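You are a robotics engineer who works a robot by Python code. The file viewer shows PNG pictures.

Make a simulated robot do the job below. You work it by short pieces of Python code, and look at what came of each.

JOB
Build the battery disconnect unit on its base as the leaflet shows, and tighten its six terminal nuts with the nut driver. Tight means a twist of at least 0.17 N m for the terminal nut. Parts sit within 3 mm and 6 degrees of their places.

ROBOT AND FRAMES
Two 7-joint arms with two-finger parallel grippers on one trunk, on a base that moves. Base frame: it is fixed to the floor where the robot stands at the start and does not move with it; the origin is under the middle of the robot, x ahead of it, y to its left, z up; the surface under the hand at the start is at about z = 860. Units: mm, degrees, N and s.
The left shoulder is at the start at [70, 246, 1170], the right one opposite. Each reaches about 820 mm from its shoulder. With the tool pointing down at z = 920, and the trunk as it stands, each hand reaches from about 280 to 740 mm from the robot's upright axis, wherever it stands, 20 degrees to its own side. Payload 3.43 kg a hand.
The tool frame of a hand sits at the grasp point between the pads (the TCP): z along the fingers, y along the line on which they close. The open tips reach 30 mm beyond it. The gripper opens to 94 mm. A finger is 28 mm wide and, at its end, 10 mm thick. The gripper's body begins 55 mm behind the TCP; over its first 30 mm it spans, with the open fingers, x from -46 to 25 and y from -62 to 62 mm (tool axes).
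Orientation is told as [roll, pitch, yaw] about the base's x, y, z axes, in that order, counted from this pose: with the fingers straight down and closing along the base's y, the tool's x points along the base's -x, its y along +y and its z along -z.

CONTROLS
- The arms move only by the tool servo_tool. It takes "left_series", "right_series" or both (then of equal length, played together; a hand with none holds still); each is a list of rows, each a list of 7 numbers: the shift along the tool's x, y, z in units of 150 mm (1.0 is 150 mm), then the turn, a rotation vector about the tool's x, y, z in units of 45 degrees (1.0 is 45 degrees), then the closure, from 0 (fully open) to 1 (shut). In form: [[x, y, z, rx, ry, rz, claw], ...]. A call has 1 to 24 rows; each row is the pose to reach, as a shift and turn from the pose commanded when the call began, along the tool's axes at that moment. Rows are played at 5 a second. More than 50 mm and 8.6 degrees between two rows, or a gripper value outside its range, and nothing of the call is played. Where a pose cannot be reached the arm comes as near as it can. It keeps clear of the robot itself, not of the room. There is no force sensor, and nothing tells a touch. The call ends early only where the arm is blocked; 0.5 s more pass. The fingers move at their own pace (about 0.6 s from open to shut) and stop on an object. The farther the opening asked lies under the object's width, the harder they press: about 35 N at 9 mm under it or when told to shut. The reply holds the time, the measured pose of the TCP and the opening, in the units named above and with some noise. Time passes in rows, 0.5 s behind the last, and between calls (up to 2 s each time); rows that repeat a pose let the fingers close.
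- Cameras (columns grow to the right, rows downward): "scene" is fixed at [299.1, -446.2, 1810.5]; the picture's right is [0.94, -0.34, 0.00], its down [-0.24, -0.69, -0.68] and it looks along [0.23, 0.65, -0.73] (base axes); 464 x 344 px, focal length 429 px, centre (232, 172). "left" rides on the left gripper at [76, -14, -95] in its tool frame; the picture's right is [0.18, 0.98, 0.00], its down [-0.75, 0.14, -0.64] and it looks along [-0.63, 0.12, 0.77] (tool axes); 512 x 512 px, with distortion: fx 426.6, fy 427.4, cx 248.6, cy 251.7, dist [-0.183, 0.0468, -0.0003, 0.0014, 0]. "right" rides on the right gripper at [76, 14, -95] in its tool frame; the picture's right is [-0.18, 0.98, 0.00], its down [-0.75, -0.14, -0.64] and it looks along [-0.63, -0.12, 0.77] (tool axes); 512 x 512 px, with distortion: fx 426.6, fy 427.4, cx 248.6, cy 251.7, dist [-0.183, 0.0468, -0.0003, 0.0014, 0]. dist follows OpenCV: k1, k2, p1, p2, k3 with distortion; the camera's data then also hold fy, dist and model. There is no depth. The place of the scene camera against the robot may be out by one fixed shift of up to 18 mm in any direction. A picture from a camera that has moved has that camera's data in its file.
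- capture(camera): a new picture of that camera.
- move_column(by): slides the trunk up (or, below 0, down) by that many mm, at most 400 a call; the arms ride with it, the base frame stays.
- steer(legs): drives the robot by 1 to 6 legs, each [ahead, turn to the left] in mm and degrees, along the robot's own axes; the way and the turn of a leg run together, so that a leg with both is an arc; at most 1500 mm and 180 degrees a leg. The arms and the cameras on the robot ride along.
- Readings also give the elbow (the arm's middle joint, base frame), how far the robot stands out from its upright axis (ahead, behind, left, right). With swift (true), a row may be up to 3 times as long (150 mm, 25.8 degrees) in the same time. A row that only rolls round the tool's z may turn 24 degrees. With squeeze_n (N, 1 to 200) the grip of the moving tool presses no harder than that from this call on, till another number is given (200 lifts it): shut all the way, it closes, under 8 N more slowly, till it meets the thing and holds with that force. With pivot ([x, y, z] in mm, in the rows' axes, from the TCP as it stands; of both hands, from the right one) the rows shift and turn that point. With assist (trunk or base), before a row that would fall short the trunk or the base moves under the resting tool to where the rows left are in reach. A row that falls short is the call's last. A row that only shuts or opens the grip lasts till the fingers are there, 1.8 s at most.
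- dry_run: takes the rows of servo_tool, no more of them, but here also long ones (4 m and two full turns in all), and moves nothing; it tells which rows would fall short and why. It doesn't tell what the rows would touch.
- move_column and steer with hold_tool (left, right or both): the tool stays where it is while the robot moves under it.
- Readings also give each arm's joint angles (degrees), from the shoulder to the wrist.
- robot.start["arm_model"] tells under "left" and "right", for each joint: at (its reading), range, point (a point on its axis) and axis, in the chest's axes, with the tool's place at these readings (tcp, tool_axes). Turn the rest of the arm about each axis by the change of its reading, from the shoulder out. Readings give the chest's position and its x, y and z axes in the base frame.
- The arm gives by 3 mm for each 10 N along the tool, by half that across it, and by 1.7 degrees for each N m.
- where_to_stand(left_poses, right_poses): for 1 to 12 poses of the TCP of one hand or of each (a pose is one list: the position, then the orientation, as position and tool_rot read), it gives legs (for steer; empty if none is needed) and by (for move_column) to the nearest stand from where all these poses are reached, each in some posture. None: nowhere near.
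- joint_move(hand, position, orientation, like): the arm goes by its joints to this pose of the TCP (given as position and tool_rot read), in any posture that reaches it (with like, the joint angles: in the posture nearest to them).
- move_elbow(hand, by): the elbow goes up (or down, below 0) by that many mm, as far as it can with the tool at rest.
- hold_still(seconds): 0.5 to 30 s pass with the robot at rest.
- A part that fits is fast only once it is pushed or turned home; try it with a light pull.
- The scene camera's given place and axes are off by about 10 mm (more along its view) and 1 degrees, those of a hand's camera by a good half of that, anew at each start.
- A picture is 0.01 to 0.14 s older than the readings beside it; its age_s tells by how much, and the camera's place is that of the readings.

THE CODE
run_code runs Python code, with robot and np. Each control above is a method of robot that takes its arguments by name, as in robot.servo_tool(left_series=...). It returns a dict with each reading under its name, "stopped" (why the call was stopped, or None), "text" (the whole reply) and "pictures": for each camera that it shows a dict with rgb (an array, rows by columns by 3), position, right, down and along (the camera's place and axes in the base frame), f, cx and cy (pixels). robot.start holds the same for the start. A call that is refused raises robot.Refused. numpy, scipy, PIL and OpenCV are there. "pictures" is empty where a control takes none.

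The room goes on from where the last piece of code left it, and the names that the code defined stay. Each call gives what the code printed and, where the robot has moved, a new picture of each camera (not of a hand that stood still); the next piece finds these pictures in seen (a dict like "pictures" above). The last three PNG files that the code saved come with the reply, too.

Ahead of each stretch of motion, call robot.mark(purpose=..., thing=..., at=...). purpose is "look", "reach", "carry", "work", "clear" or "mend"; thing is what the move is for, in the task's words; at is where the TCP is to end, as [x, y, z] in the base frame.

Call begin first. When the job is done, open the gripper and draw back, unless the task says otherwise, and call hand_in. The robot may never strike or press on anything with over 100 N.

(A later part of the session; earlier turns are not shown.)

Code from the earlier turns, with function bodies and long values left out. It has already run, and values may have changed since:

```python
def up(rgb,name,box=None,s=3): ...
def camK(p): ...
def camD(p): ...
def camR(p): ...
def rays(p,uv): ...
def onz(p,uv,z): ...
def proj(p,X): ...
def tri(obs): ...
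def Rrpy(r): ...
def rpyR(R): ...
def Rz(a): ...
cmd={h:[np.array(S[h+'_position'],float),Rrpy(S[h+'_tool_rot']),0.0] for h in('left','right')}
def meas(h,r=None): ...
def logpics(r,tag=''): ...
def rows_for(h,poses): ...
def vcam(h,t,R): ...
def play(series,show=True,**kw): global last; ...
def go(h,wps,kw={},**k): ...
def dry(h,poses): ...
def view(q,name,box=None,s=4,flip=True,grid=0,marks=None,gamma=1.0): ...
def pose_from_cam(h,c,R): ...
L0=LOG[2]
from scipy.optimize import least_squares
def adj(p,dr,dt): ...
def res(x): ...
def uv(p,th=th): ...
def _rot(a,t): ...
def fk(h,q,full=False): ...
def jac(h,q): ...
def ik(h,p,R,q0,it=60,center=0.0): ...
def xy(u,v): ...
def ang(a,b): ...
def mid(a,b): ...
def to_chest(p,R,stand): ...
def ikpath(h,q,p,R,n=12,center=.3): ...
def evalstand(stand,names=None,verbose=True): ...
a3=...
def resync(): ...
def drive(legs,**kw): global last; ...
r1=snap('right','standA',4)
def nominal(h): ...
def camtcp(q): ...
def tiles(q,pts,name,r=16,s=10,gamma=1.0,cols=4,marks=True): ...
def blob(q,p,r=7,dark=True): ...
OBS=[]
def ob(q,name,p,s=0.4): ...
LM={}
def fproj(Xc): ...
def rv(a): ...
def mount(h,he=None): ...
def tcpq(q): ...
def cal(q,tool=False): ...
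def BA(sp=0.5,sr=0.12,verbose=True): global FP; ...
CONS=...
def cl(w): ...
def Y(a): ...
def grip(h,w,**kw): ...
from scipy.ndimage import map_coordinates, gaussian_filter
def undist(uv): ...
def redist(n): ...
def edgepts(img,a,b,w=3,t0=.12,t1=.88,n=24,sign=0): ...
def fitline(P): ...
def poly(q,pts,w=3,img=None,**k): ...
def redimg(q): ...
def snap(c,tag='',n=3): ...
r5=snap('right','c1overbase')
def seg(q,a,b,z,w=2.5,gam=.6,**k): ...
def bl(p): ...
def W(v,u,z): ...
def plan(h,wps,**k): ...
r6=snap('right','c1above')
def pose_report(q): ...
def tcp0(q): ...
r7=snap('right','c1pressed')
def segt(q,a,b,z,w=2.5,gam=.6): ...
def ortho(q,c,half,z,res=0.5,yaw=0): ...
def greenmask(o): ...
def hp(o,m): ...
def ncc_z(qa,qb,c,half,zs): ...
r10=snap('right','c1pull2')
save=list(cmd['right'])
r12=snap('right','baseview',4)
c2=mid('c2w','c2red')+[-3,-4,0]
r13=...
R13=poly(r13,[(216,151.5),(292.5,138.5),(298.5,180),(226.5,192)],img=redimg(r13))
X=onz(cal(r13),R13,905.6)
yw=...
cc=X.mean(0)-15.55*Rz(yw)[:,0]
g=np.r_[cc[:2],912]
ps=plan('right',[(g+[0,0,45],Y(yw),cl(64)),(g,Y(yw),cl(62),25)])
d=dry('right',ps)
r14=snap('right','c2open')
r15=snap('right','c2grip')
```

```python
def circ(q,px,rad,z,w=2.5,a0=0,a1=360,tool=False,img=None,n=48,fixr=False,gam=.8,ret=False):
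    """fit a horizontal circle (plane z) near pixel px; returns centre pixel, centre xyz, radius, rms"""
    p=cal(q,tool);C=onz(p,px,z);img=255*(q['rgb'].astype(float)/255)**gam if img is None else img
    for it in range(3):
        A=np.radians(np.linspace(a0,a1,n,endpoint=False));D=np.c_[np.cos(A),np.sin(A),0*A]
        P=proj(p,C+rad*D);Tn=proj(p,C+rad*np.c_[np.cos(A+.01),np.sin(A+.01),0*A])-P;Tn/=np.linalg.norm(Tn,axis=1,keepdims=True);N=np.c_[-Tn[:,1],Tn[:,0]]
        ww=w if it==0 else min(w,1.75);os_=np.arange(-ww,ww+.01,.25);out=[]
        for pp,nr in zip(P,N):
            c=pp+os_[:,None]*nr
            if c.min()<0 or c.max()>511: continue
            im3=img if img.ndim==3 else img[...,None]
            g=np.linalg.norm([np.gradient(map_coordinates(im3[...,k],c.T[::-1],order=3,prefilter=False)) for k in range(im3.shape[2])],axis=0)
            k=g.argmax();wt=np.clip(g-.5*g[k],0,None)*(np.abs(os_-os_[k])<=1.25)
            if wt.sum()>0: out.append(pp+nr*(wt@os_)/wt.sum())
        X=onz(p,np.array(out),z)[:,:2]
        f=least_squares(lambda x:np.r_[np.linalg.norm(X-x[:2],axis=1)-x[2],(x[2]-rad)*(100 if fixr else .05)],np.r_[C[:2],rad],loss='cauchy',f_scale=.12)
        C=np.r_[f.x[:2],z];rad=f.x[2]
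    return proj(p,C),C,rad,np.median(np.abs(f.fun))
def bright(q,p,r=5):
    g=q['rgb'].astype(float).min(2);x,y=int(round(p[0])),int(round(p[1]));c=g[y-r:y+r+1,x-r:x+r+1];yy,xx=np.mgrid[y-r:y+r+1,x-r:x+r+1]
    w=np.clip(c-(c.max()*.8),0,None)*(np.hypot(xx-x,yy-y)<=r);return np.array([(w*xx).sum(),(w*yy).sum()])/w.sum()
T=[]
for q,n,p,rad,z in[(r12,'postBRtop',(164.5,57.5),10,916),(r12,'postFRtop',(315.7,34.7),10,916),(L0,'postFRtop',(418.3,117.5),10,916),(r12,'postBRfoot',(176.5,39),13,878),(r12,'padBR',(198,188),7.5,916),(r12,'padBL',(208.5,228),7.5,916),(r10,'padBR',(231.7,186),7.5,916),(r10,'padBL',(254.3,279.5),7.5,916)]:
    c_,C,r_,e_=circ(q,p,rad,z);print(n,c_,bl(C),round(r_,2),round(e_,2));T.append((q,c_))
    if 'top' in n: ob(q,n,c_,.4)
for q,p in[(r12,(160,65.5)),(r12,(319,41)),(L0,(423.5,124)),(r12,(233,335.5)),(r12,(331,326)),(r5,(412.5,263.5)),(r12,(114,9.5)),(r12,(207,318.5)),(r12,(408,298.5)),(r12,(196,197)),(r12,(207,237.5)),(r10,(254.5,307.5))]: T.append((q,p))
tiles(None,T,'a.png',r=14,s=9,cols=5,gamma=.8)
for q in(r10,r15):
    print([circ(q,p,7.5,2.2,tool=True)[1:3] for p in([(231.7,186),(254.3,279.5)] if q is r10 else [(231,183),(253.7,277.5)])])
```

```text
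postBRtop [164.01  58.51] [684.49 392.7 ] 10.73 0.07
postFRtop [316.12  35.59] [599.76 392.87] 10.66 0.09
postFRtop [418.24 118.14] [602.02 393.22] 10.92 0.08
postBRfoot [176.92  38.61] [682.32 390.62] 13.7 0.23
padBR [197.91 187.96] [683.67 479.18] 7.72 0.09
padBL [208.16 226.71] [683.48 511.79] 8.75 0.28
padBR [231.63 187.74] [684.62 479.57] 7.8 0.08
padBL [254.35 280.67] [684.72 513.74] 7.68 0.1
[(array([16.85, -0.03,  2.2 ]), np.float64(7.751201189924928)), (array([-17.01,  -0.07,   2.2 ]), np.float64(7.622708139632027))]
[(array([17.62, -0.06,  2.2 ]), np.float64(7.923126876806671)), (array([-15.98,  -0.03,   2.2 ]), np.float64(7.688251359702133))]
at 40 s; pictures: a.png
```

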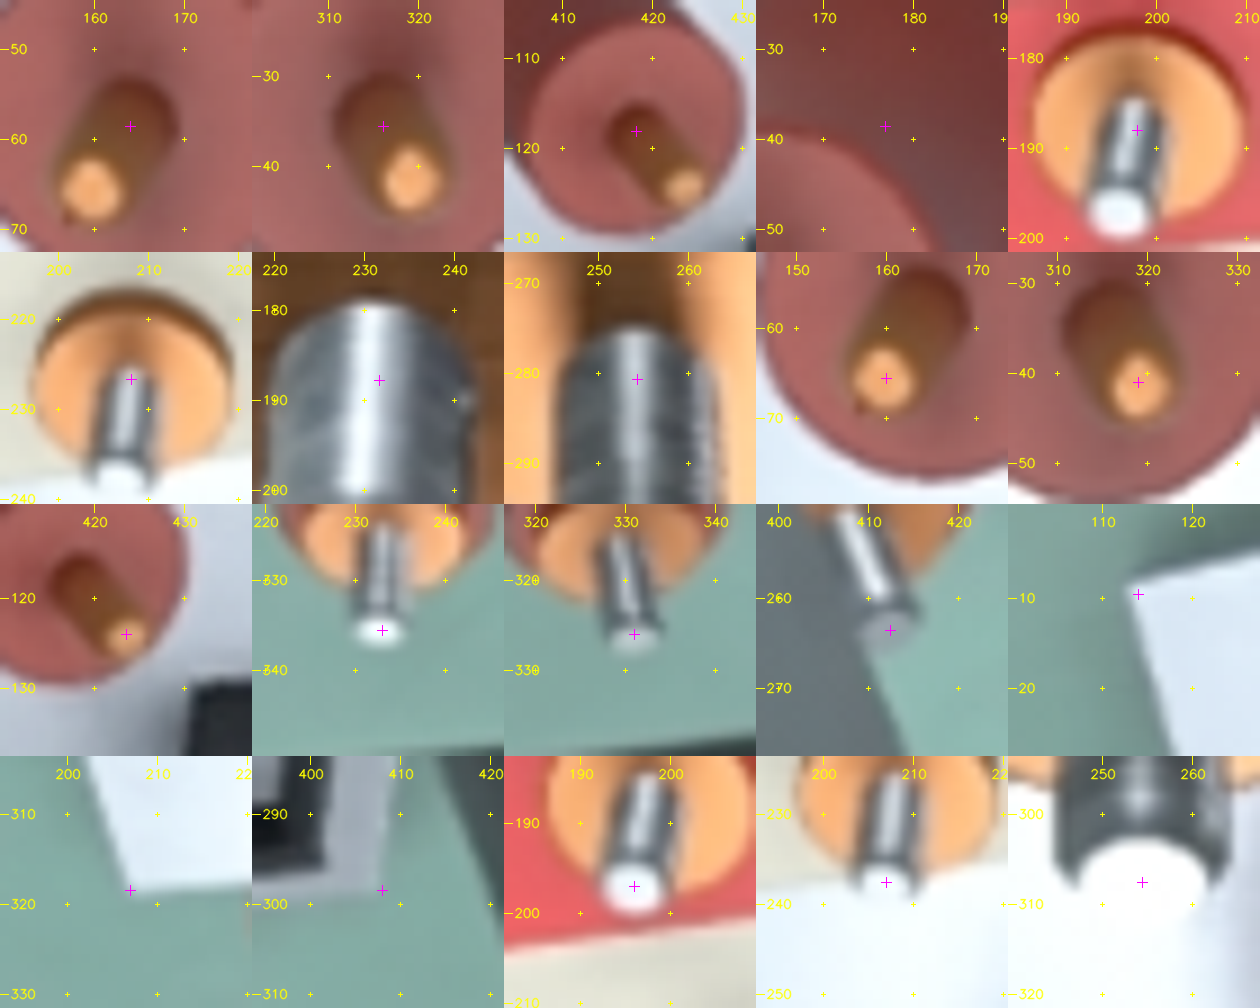

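```python
def corner(q,c,a,b,w=2.5,gam=.6):
    img=255*(q['rgb'].astype(float)/255)**gam
    X=np.cross(fitline(edgepts(img,c,a,w=w)),fitline(edgepts(img,c,b,w=w)));return redist(X[:2]/X[2])[0]
ob(r12,'pinBR',(159.6,65.6));ob(r12,'pinFR',(319,41.2));ob(L0,'pinFR',(423.4,124));ob(r12,'studBL',(232.7,335.8));ob(r12,'studFL',(331,326.4),.5);ob(r5,'studFL',(412.1,263.6),.5)
ob(r12,'baseBR',corner(r12,(113,8.7),(150,1),(140,100)),.3);ob(r12,'baseBL',corner(r12,(207,319),(190,262),(222,318)),.4);ob(r12,'baseFL',corner(r12,(408,298.7),(345,305.5),(409.7,285)),.5)
for q,c_,a,b in[(r6,(386.5,26),(470,17),(387.5,120)),(r7,(399.5,42),(490,31.5),(398.5,130)),(r12,(278,123),(349,114),(286,198))]:
    if q is not r12: ob(q,'F_nb',corner(q,c_,a,b),.3)
for q,c_,a,b in[(r5,(426.3,82.5),(358,91),(428,5)),(r6,(495,162),(403,174),(509,45)),(r12,(346,187),(290,194),(346,125))]:
    p=corner(q,c_,a,b);print(p);ob(q,'F_ff',p,.3)
R14=poly(r14,[(185,248),(310,230),(316.5,287.5),(204,302)],img=redimg(r14),w=5)
for k in range(4): ob(r13,f'c2red{k}',R13[k],.3);ob(r14,f'c2red{k}',R14[k],.4)
CONS.append(lambda L:[(L['c2red0'][2]-L[f'c2red{k}'][2])/.1 for k in(1,2,3)]+[(L['c2red0'][2]-L['c1red0'][2])/.1,(L['baseBL'][2]-L['baseBR'][2])/.1,(L['F_ff'][2]-L['baseBR'][2])/.1,(L['F_nb'][2]-L['baseBR'][2])/.1])
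OBS[:]=[o for o in OBS if o[1]!='frB_BRtop'];LM.pop('frB_BRtop')
BA();
for k in LM:
    if k[:2] in('ba','F_','st','pi','po'): print(k,bl(LM[k]),LM[k][2].round(2))
```

```text
[426.07  82.3 ]
[495.45 161.61]
[346.57 188.46]
cost 20.9 dof 71 HE L [-1.64 -0.5  -2.23  0.42  0.51 -0.29] [0.72 0.38 0.77 0.13 0.17 0.12] 
HE R [-2.79  1.69  1.96  0.36  0.07  0.15] [0.61 0.45 0.83 0.14 0.14 0.11] FP [-0.22  0.59  0.  ]
2 start dv [-0.19  0.04 -0.18  0.    0.12 -0.02] res max 0.9
6 park0 dv [-0.02 -0.08  0.05 -0.03 -0.    0.  ] res max 0.2
7 standA dv [-0.31 -0.04 -0.13 -0.02  0.09  0.04] res max 0.6
8 standA dv [-0.02 -0.07  0.1  -0.05  0.    0.02] res max 0.8
9 c1hover dv [ 0.02  0.12  0.08  0.04 -0.05 -0.04] res max 0.4
10 c1open dv [ 0.24 -0.21  0.22 -0.01  0.01  0.  ] res max 0.3
12 c1overbase dv [ 0.06  0.44 -0.1   0.04 -0.06 -0.  ] res max 1.4
13 c1above dv [-0.07 -0.17  0.02 -0.01  0.01  0.02] res max 0.1
14 c1pressed dv [-0.07  0.02  0.03 -0.    0.01 -0.  ] res max 0.0
19 baseview dv [ 0.37 -0.01  0.02  0.03  0.01 -0.03] res max 4.5
20 c2hover dv [ 0.27  0.14  0.11  0.03 -0.03  0.  ] res max 0.4
21 c2open dv [-0.27 -0.14 -0.22 -0.02  0.   -0.01] res max 0.3
finger [0.57 0.56 1.4  0.18 0.35 1.3  1.38 0.74 0.2  0.04 0.34 0.48]
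b2A [721.33 415.76 867.06] [0.91 0.7  1.75]
b2B [806.61 419.83 867.  ] [1.3  0.85 1.77]
b1A [433.96 366.19 867.03] [0.57 0.6  1.76]
b1B [503.18 416.88 867.02] [0.68 0.57 1.78]
fuseB [552.74 201.76 873.29] [1.76 1.91 3.56]
leafC [751.4  485.36 865.58] [1.41 1.21 2.32]
baseBR [573.69 570.95 866.57] [0.52 0.62 1.24]
c1red0 [620.49 267.57 905.88] [0.64 0.43 1.27]
c1red1 [598.46 298.25 905.88] [0.55 0.46 1.27]
c1red2 [617.93 312.17 905.88] [0.6  0.5  1.27]
c1red3 [639.96 281.6  905.89] [0.71 0.44 1.27]
baseFL [284.87 789.51 866.49] [1.06 1.11 1.25]
baseBL [481.5  854.36 866.58] [0.86 1.2  1.24]
postFRtop [450.03 558.51 918.52] [0.42 0.58 1.6 ]
pinFR [450.08 558.67 931.11] [0.41 0.57 1.53]
studFL [380.5  773.99 929.04] [1.46 2.21 2.54]
F_nb [453.45 633.11 866.57] [0.38 0.53 1.25]
F_ff [387.05 677.95 866.58] [0.61 0.6  1.24]
c2red0 [804.36  82.38 905.89] [0.45 0.86 1.27]
c2red1 [771.85  63.2  905.88] [0.54 0.76 1.27]
c2red2 [759.5   84.05 905.89] [0.6  0.86 1.27]
c2red3 [792.02 103.18 905.9 ] [0.48 0.97 1.27]
baseBR [722.04 365.72] 866.57
baseFL [514.9  662.84] 866.49
baseBL [721.94 663.76] 866.58
postFRtop [600.59 392.1 ] 918.52
pinFR [600.69 392.25] 931.11
studFL [601.06 618.52] 929.04
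F_nb [626.9  462.01] 866.57
F_ff [577.6  525.16] 866.58
at 40 s; pictures: none, as the robot has not moved
```

```python
OBS[:]=[o for o in OBS if not(o[1]=='F_ff' and o[0]==r12['id'])]
tg=W(600.5,495.8,918)
robot.mark(purpose='carry',thing='contactor',at=tg.tolist())
ps=plan('right',[(g+[0,0,100],Y(119),None,35),(tg+[0,0,105],Y(108),None,45),(tg+[0,0,45],Y(108),None,30),(tg+[0,0,18],Y(108),None,18)],blend=1.3);d=dry('right',ps);print(len(ps),d)
assert 'every row' in d
play({'right':ps});r16=snap('right','c2above');pose_report(r16)
view(r16,'a.png',(0,0,512,380),s=2.5,grid=20,flip=False,gamma=.6)
```

```text
23 every row is in reach
t=45.3 right pos [417.3 657.1 934.2] rot [0.4, -0.1, 108.1] w 43.7 err [-0.6  0.  -1.8] [-0.03  0.41  0.1 ] J [143.0, -13.0, 25.8, 105.2, 2.0, -42.6, -27.8]
cmd [600.5 495.8] 936.0 read [599.93 495.99] 934.2 cam [597.92 494.98] 934.4 fk [599.38 495.88] 934.91 rpy [  0.27   0.03 108.02]
at 45 s; pictures: scene, right, a.png
```

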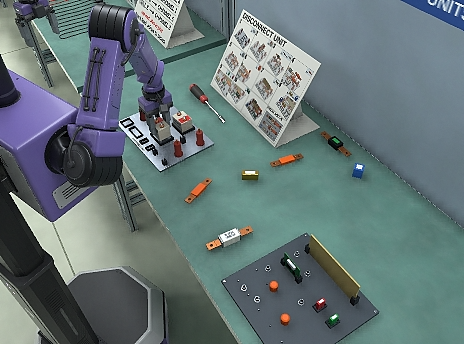

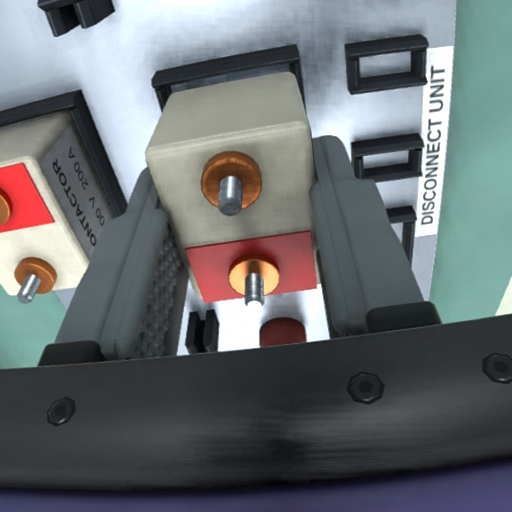

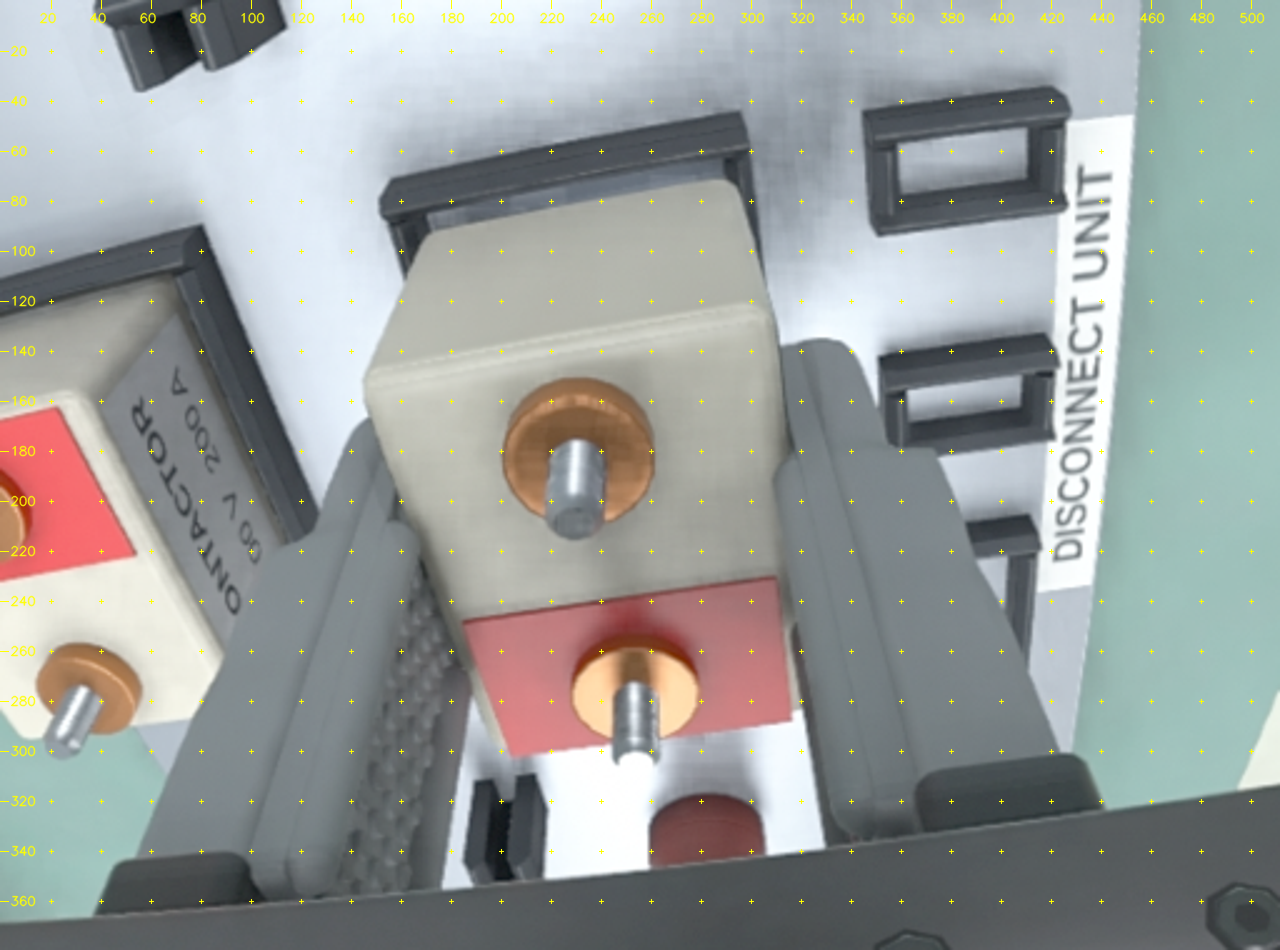

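```python
tg=W(601.4,496.3,919)
go('right',[(tg+[0,0,8],Y(108),None,5),(tg+[0,0,-4],Y(108),None,5)],ease=False)
r17=snap('right','c2seated');pose_report(r17)
view(r17,'a.png',(100,0,512,260),s=3.3,grid=20,flip=False,gamma=.6)
```

```text
t=46.9 right pos [418.2 658.5 919.1] rot [0.1, -0.2, 108.2] w 43.7 err [-0.4   0.65  4.1 ] [0.16 0.16 0.2 ] J [140.1, -13.2, 25.4, 104.3, -0.8, -40.7, -26.8]
cmd [601.4 496.3] 915.0 read [601.22 497.04] 919.1 cam [600.38 495.7 ] 919.07 fk [600.18 495.51] 918.65 rpy [  0.13  -0.15 108.02]
at 47 s; pictures: scene, right, a.png
```

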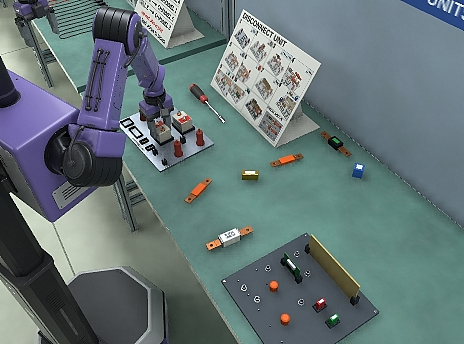

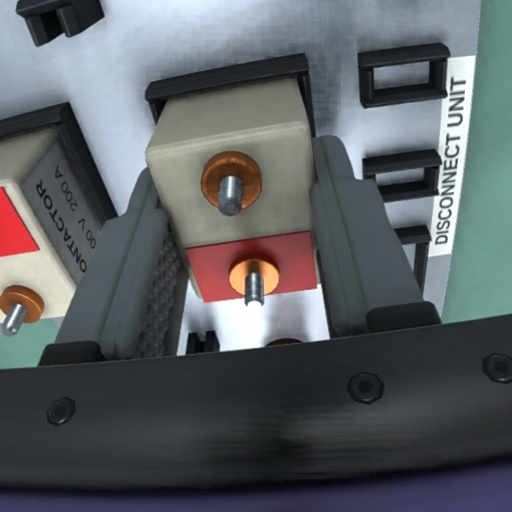

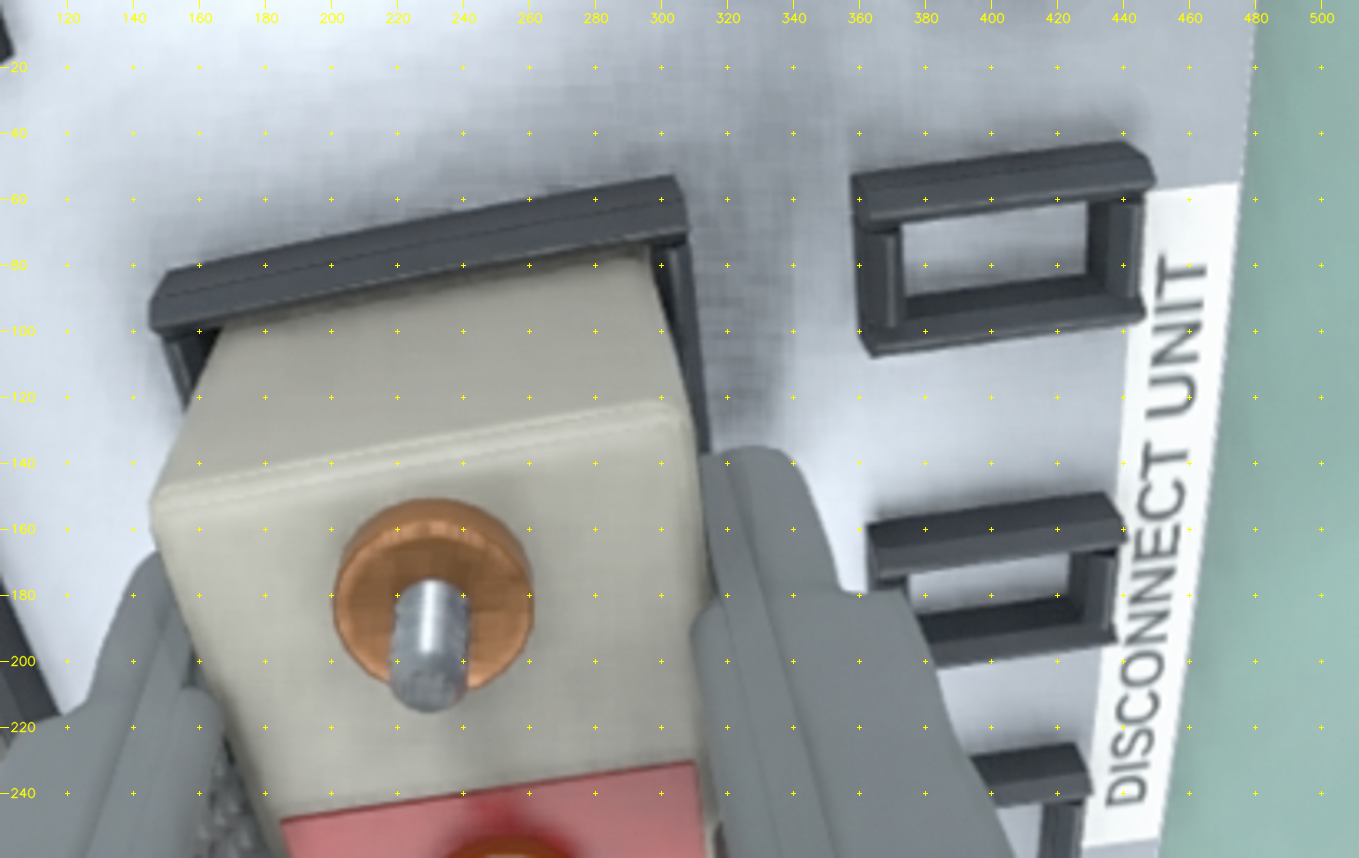

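```python
def chain(h,pre,wps,**k):
    save=list(cmd[h]);cmd[h]=list(pre[-1])
    try: ps=pre+plan(h,wps,**k)
    finally: cmd[h]=save
    return ps
def release(h,w,dz=0.,n=2):
    p,R,c=cmd[h];return [(p+[0,0,dz*(i+1)/n],R,cl(w)) for i in range(n)]
fa=onz(cal(a3),blob(a3,(251,267),6),872);fb=LM['fuseB'];fc=(fa+fb)/2;fy=np.degrees(np.arctan2(*(fb-fa)[1::-1]));print(fa,fb,fc,fy,np.linalg.norm(fb-fa))
robot.mark(purpose='clear',thing='contactor',at=W(601,496,990).tolist())
ps=chain('right',release('right',58,4),[(W(601,496,995),Y(106),cl(58),30),((550,440,1020),Y(60),cl(58)),((fc[0]-8,fc[1],985),Y(fy),cl(56))],blend=1.5)
d=dry('right',ps);print(len(ps),d);assert 'every row' in d
robot.mark(purpose='reach',thing='fuse',at=[float(fc[0]),float(fc[1]),895])
play({'right':ps});r18=snap('right','fusehover',4);pose_report(r18)
view(r18,'a.png',(100,0,420,280),s=4,grid=20,flip=False,gamma=.8)
```

```text
[445.9  186.07 872.  ] [552.74 201.76 873.29] [499.32 193.92 872.64] 8.355388628825208 107.99708085069004
19 every row is in reach
t=51.2 right pos [490.1 192.5 981.5] rot [0.1, 0.1, 8.6] w 56.5 err [-1.22 -1.42 -3.5 ] [0.08 0.11 0.24] J [164.9, 3.1, -52.4, 138.2, 29.1, -36.9, -33.8]
cmd [527.19  32.6 ] 985.0 read [525.6   31.63] 981.5 cam [525.63  32.59] 982.48 fk [525.1   32.72] 982.1 rpy [0.13 0.22 8.41]
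at 51 s; pictures: scene, right, a.png
```

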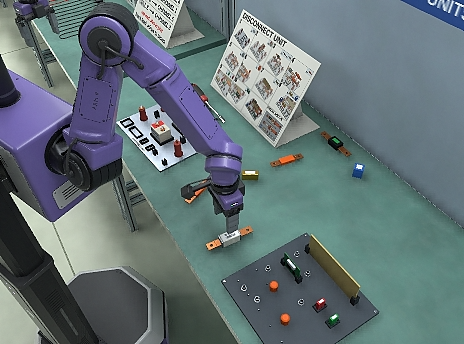

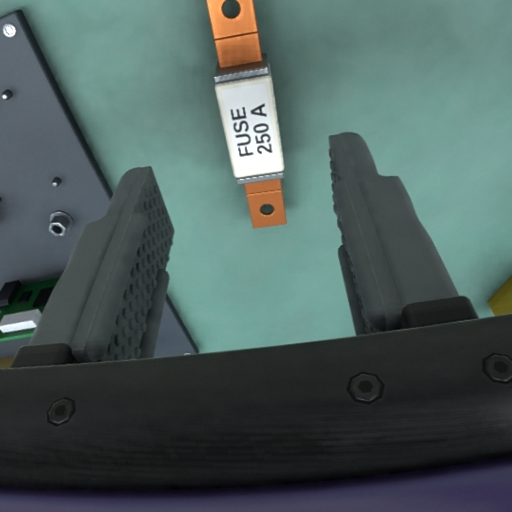

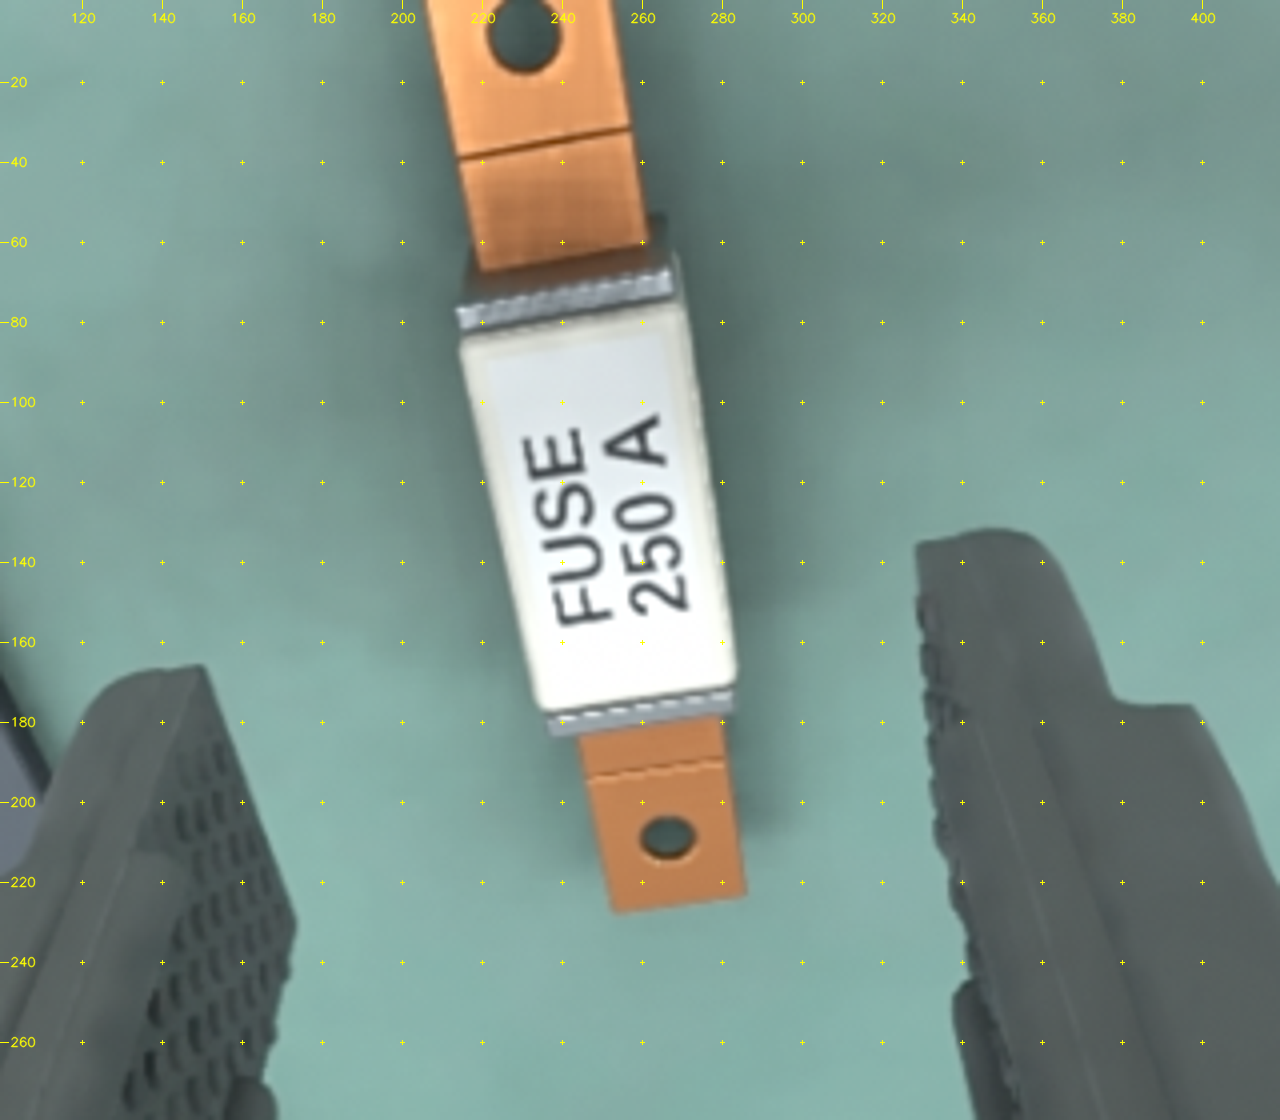

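```python
pa=circ(r18,(230.5,8.5),4,873.5,w=2);pb=circ(r18,(266,209),4,873.5,w=2);print(pa,pb)
ob(r18,'fuseA',pa[0],.4);ob(r18,'fuseB',pb[0],.4)
fc=(pa[1]+pb[1])/2;fy=np.degrees(np.arctan2(*(pb[1]-pa[1])[1::-1]));print(fc,fy,np.linalg.norm(pb[1]-pa[1]))
g=np.r_[fc[:2],897]
assert abs(fy-8.4)<3
go('right',[(g+[0,0,30],Y(fy),cl(46),35),(g,Y(fy),cl(44),15)]);r19=snap('right','fuseopen');pose_report(r19)
grip('right',10);r20=snap('right','fusegrip');pose_report(r20)
view(r20,'a.png',(100,0,420,360),s=3,grid=20,flip=False,gamma=.8)
```

```text
(array([230.52,   8.41]), array([445.47, 187.63, 873.5 ]), np.float64(4.1578122151514005), np.float64(0.02672717213040343)) (array([266.51, 209.08]), array([552.2 , 201.95, 873.5 ]), np.float64(3.851440172524385), np.float64(0.051683535325940166))
[498.84 194.79 873.5 ] 7.642908110116371 107.68716414461448
t=52.9 right pos [499.3 194.1 894.2] rot [0.0, 0.1, 7.8] w 44.7 err [ 0.46 -0.69 -2.8 ] [-0.01  0.1   0.16] J [153.1, 18.4, -46.3, 134.0, 32.5, -19.0, -44.5]
cmd [534.62  31.11] 897.0 read [534.84  30.31] 894.2 cam [534.89  29.84] 896.36 fk [534.48  30.66] 895.75 rpy [-0.01  0.19  7.71]
t=53.5 right pos [498.2 195.  894.8] rot [0.0, 0.1, 7.8] w 25.0 err [-0.64  0.21 -2.2 ] [-0.01  0.1   0.16] J [153.1, 18.4, -46.3, 134.2, 32.5, -18.9, -44.5]
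cmd [534.62  31.11] 897.0 read [534.07  31.5 ] 894.8 cam [534.83  31.16] 895.8 fk [533.09  31.19] 895.34 rpy [0.06 0.22 7.66]
at 54 s; pictures: scene, right, a.png
```

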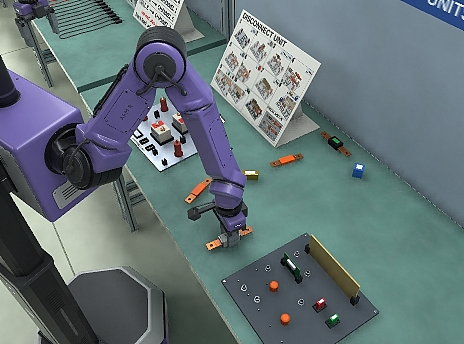

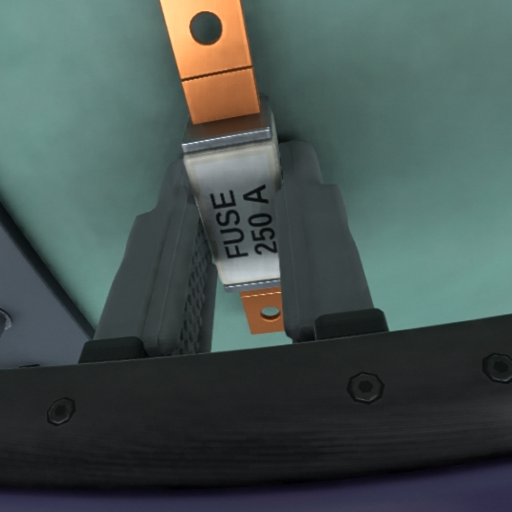

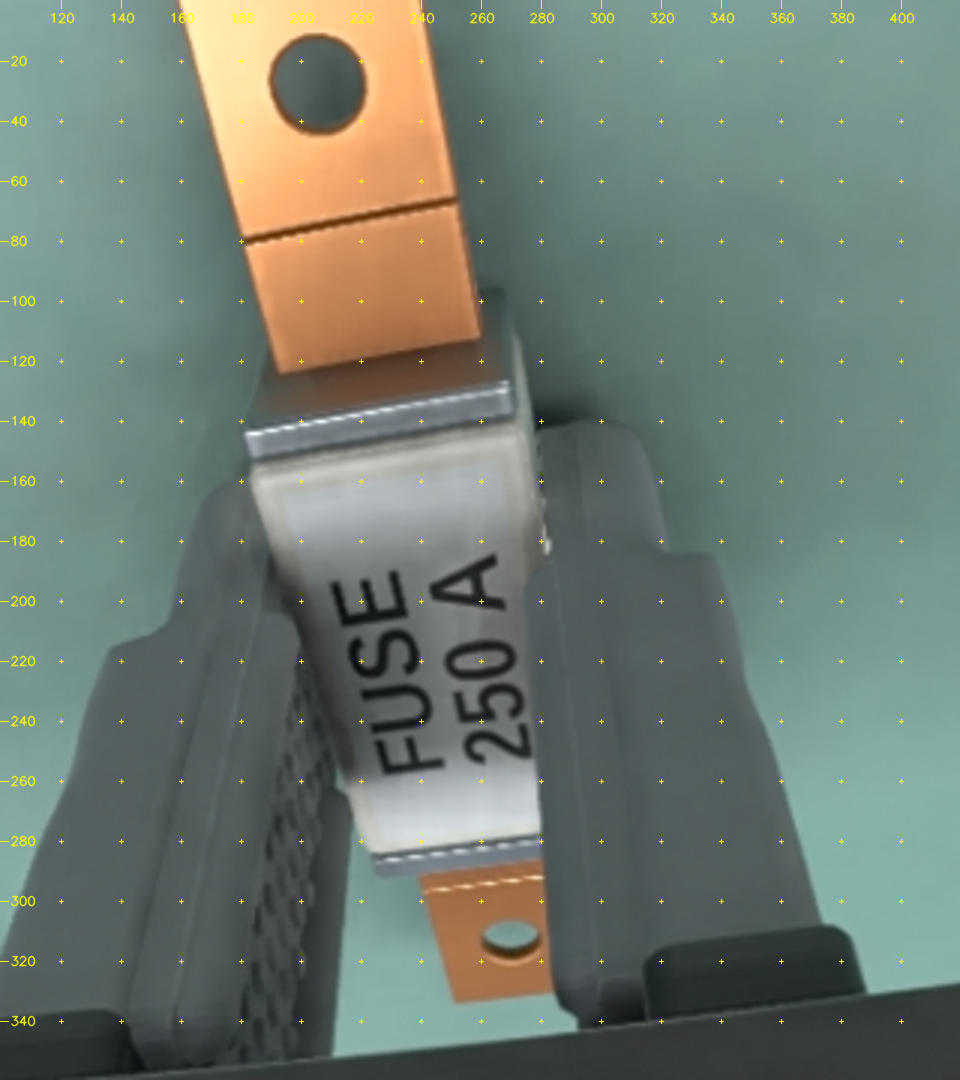

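```python
zt=tcpq(r20)[0][2]-873.5
ha=circ(r20,(205.5,27.5),4.15,zt,tool=True);hb=circ(r20,(270,313.5),4.15,zt,tool=True,w=1.5,fixr=True);print(zt,ha,hb)
for z in(928,929,930): print(z,[bl(onz(cal(q),p,z)) for q,p in[(r5,(412.1,263.6)),(r12,(331,326.4)),(r12,(232.7,335.8)),(r12,(207,237.7)),(r12,(196,197)),(r10,(254.5,307.8)),(r17,(254,305))]])
tg=W(600.6,512.1+ha[1][0],917+3+zt);print(tg,bl(tg))
robot.mark(purpose='carry',thing='fuse',at=tg.tolist())
ps=plan('right',[(g+[0,0,95],Y(fy+5),None,35),((540,480,1015),Y(65),None,45),(tg+[0,0,60],Y(108),None,45),(tg+[0,0,30],Y(108),None,22),(tg+[0,0,21],Y(108),None,9)],blend=1.2);d=dry('right',ps);print(len(ps),d)
assert 'every row' in d
play({'right':ps});r21=snap('right','fuseabove');pose_report(r21)
view(r21,'a.png',(0,0,512,380),s=2.5,grid=20,flip=False,gamma=.7)
```

```text
21.813303031973533 (array([205.53,  27.99]), array([53.28,  0.04, 21.81]), np.float64(4.228132064667638), np.float64(0.032853277231152944)) (array([269.79, 313.33]), array([-54.59,  -0.3 ,  21.81]), np.float64(4.149484278755782), np.float64(0.22112321731921014))
928 [array([600.71, 619.52]), array([600.92, 619.84]), array([684.87, 620.11]), array([684.03, 512.18]), array([684.15, 478.47]), array([684.51, 513.06]), array([600.52, 511.99])]
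929 [array([601.05, 618.55]), array([601.03, 618.61]), array([684.62, 618.88]), array([683.79, 511.42]), array([683.9 , 477.85]), array([684.32, 511.98]), array([600.34, 510.92])]
930 [array([601.4 , 617.58]), array([601.15, 617.38]), array([684.37, 617.65]), array([683.54, 510.66]), array([683.65, 477.24]), array([684.13, 510.91]), array([600.16, 509.85])]
[396.49 723.3  941.81] [600.6  565.38]
20 every row is in reach
t=58.0 right pos [395.7 722.1 962.5] rot [0.2, -0.2, 107.9] w 25.0 err [-0.79 -1.2  -0.31] [ 0.13  0.25 -0.1 ] J [137.7, -13.2, 34.4, 92.2, -4.2, -55.0, -12.2]
cmd [600.6  565.38] 962.81 read [599.47 564.48] 962.5 cam [598.05 563.99] 963.11 fk [598.78 565.33] 962.35 rpy [  0.22  -0.28 107.66]
at 58 s; pictures: scene, right, a.png
```

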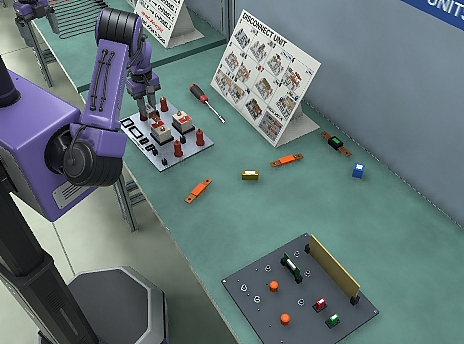

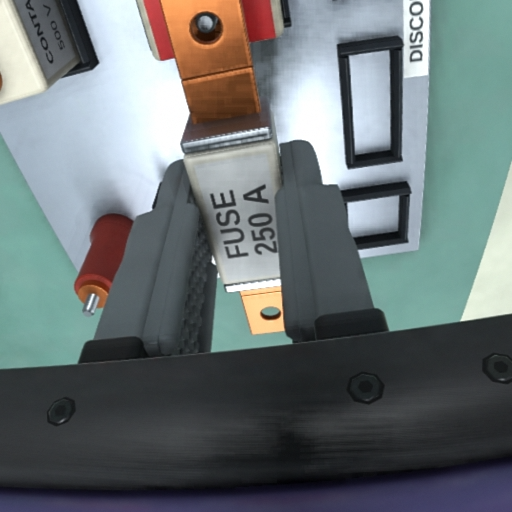

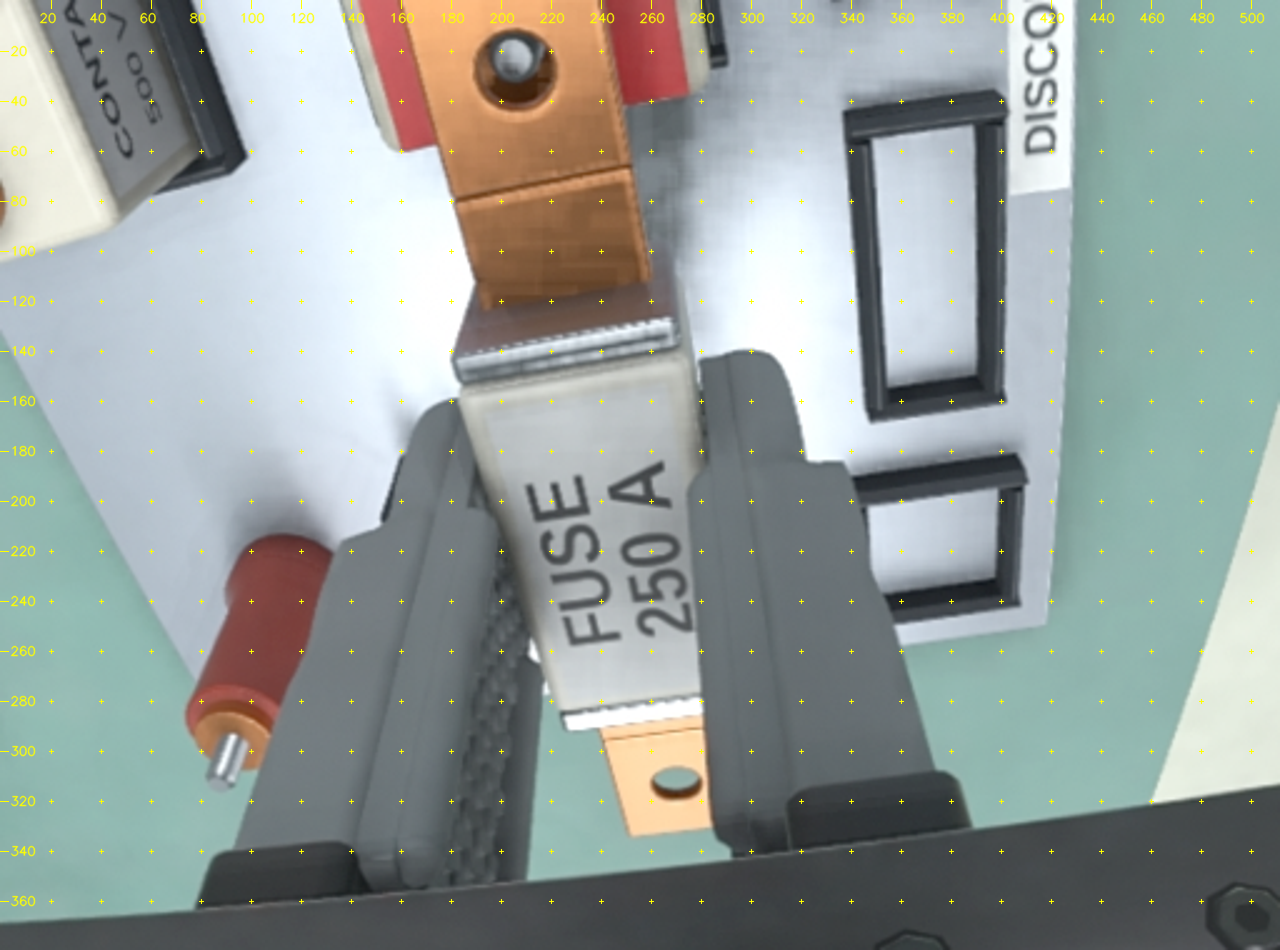

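```python
def toolplane(q,uv,zw):
    """point on world plane z=zw, expressed in the tool frame"""
    t,R=tcpq(q);return (onz(cal(q),uv,zw)-t)@R
view(r21,'a.png',(180,0,235,55),s=14,grid=5,flip=False,gamma=.8)
ha2=circ(r21,(205.5,27.5),4.2,zt,tool=True);print('hole',ha2)
s_=circ(r21,(205,23),2.3,928.5,w=2);print(s_,bl(s_[1]),toolplane(r21,s_[0],928.5))
print('studBL',bl(onz(cal(r21),(88,312.5),928.5)),toolplane(r21,(88,312.5),928.5))
for a,b in[((430,2),(418.3,249)),((2,134),(78,270)),((365,257),(418,249.5))]:
    c_,a_=seg(r21,a,b,866.5);print(bl(c_),a_)
print(rpyR(tcpq(r21)[1]),bl(tcpq(r21)[0]))
```

```text
hole (array([205.68,  28.04]), array([53.26,  0.08, 21.81]), np.float64(4.2297618667781), np.float64(0.034835500597918845))
(array([204.77,  23.05]), array([412.35, 672.53, 928.5 ]), np.float64(2.0695445917241306), np.float64(0.04189096824218952)) [599.99 512.19] [52.55 -1.5  33.93]
studBL [682.97 618.6 ] [-54.13 -84.14  34.11]
[514.41 585.18] 108.26468841066237
[721.63 591.1 ] 107.9980076032426
[530.32 664.62] 17.70458910632277
[  0.19  -0.24 107.81] [598.77 564.6 ]
at 58 s; pictures: a.png
```

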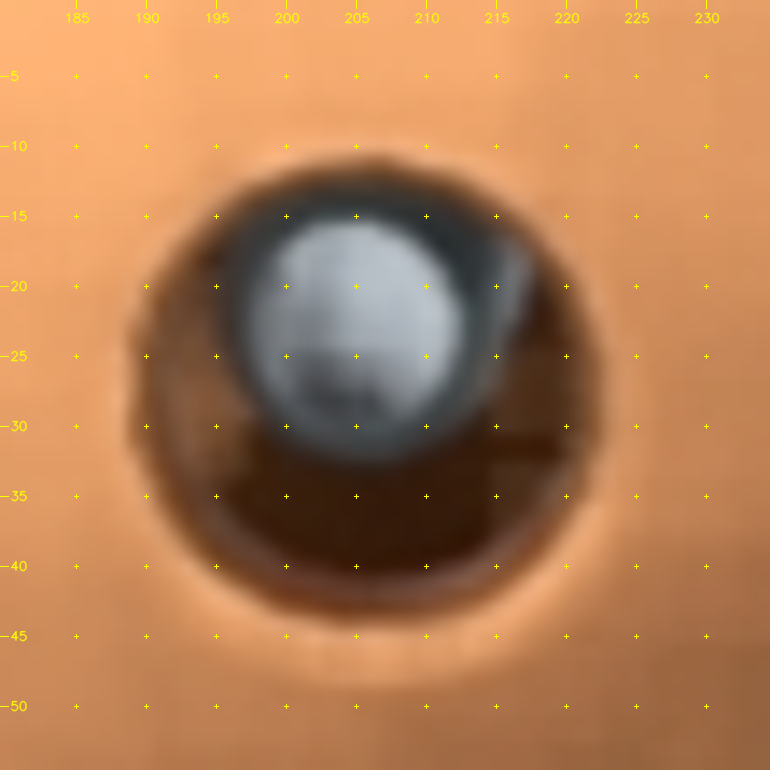

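```python
tg=W(602.0,565.9,941.8)
go('right',[(tg+[0,0,15],Y(108.05),None,4),(tg+[0,0,-1.5],Y(108.05),None,5)],ease=False)
r22=snap('right','fuseseated');pose_report(r22)
view(r22,'a.png',(130,0,340,360),s=3,grid=20,flip=False,gamma=.7)
```

```text
t=59.4 right pos [396.5 723.3 940.7] rot [0.0, 0.0, 108.0] w 25.0 err [-1.16 -0.93  0.4 ] [ 0.    0.   -0.05] J [133.7, -12.8, 34.7, 91.1, -9.2, -53.7, -9.8]
cmd [602.  565.9] 940.3 read [600.61 565.37] 940.7 cam [601.43 565.02] 942.11 fk [601.22 565.14] 941.98 rpy [ -0.02   0.15 107.81]
at 59 s; pictures: scene, right, a.png
```

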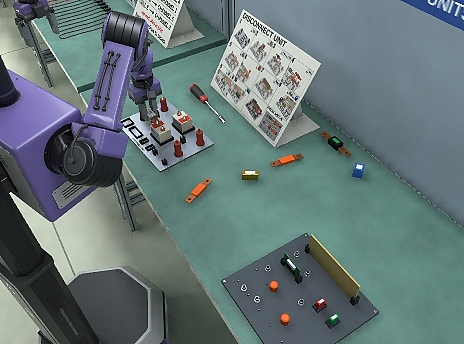

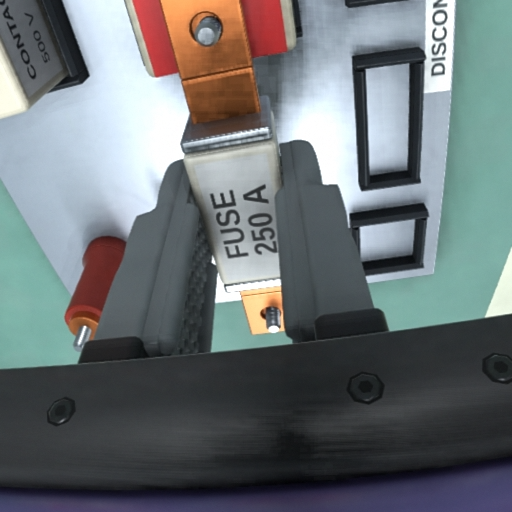

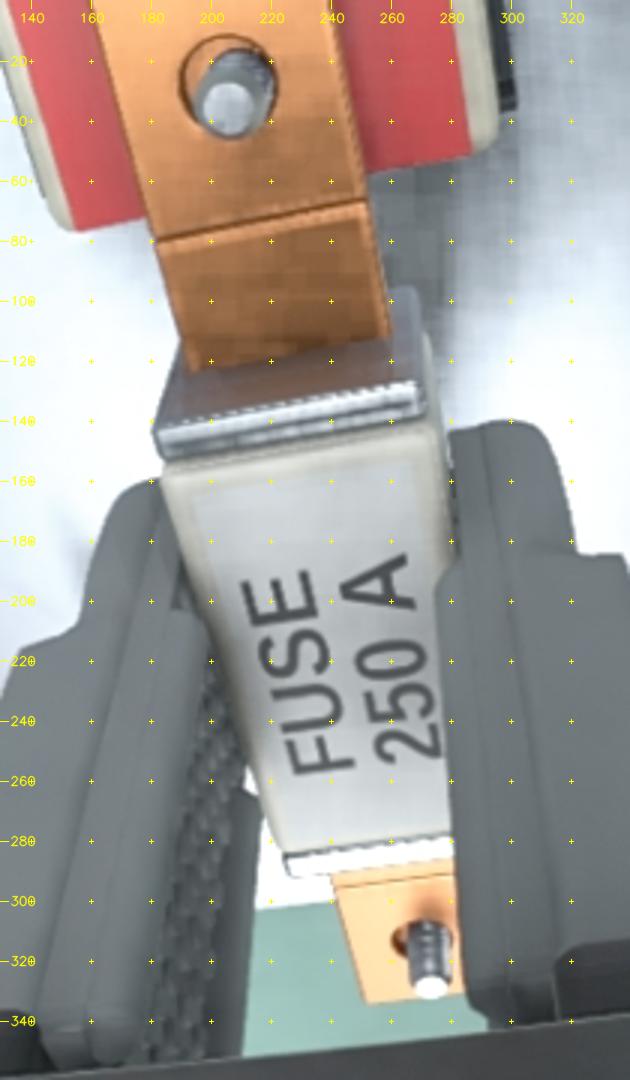

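```python
view(r1,'a.png',(100,225,300,320),s=7,grid=10,flip=False,gamma=.6)
q=cal(r1)
for z in(868,870,872):
    A=onz(q,blob(r1,(227,268),5),z);B=onz(q,blob(r1,(136,254),5),z);print(z,A,B,uv(A),uv(B),np.linalg.norm(A-B))
for p in[(120,286.5),(200,297.5),(280,309),(3,269)]: print(uv(onz(q,p,860)))
s2=snap('scene','s2',6)
view(s2,'b.png',(110,20,190,130),s=9,flip=False,grid=10)
```

```text
868 [932.22 483.76 868.  ] [955.47 377.69 868.  ] [ 271.66 1014.52] [ 163.07 1014.39] 108.58909538087808
870 [930.5  483.19 870.  ] [953.63 377.68 870.  ] [ 271.47 1012.72] [ 163.46 1012.58] 108.01176248826597
872 [928.78 482.61 872.  ] [951.78 377.67 872.  ] [ 271.28 1010.91] [ 163.84 1010.78] 107.43442959565391
[ 141.43 1081.02]
[ 245.9  1079.52]
[ 352.72 1080.29]
[ -17.22 1083.17]
at 59 s; pictures: a.png, b.png
```

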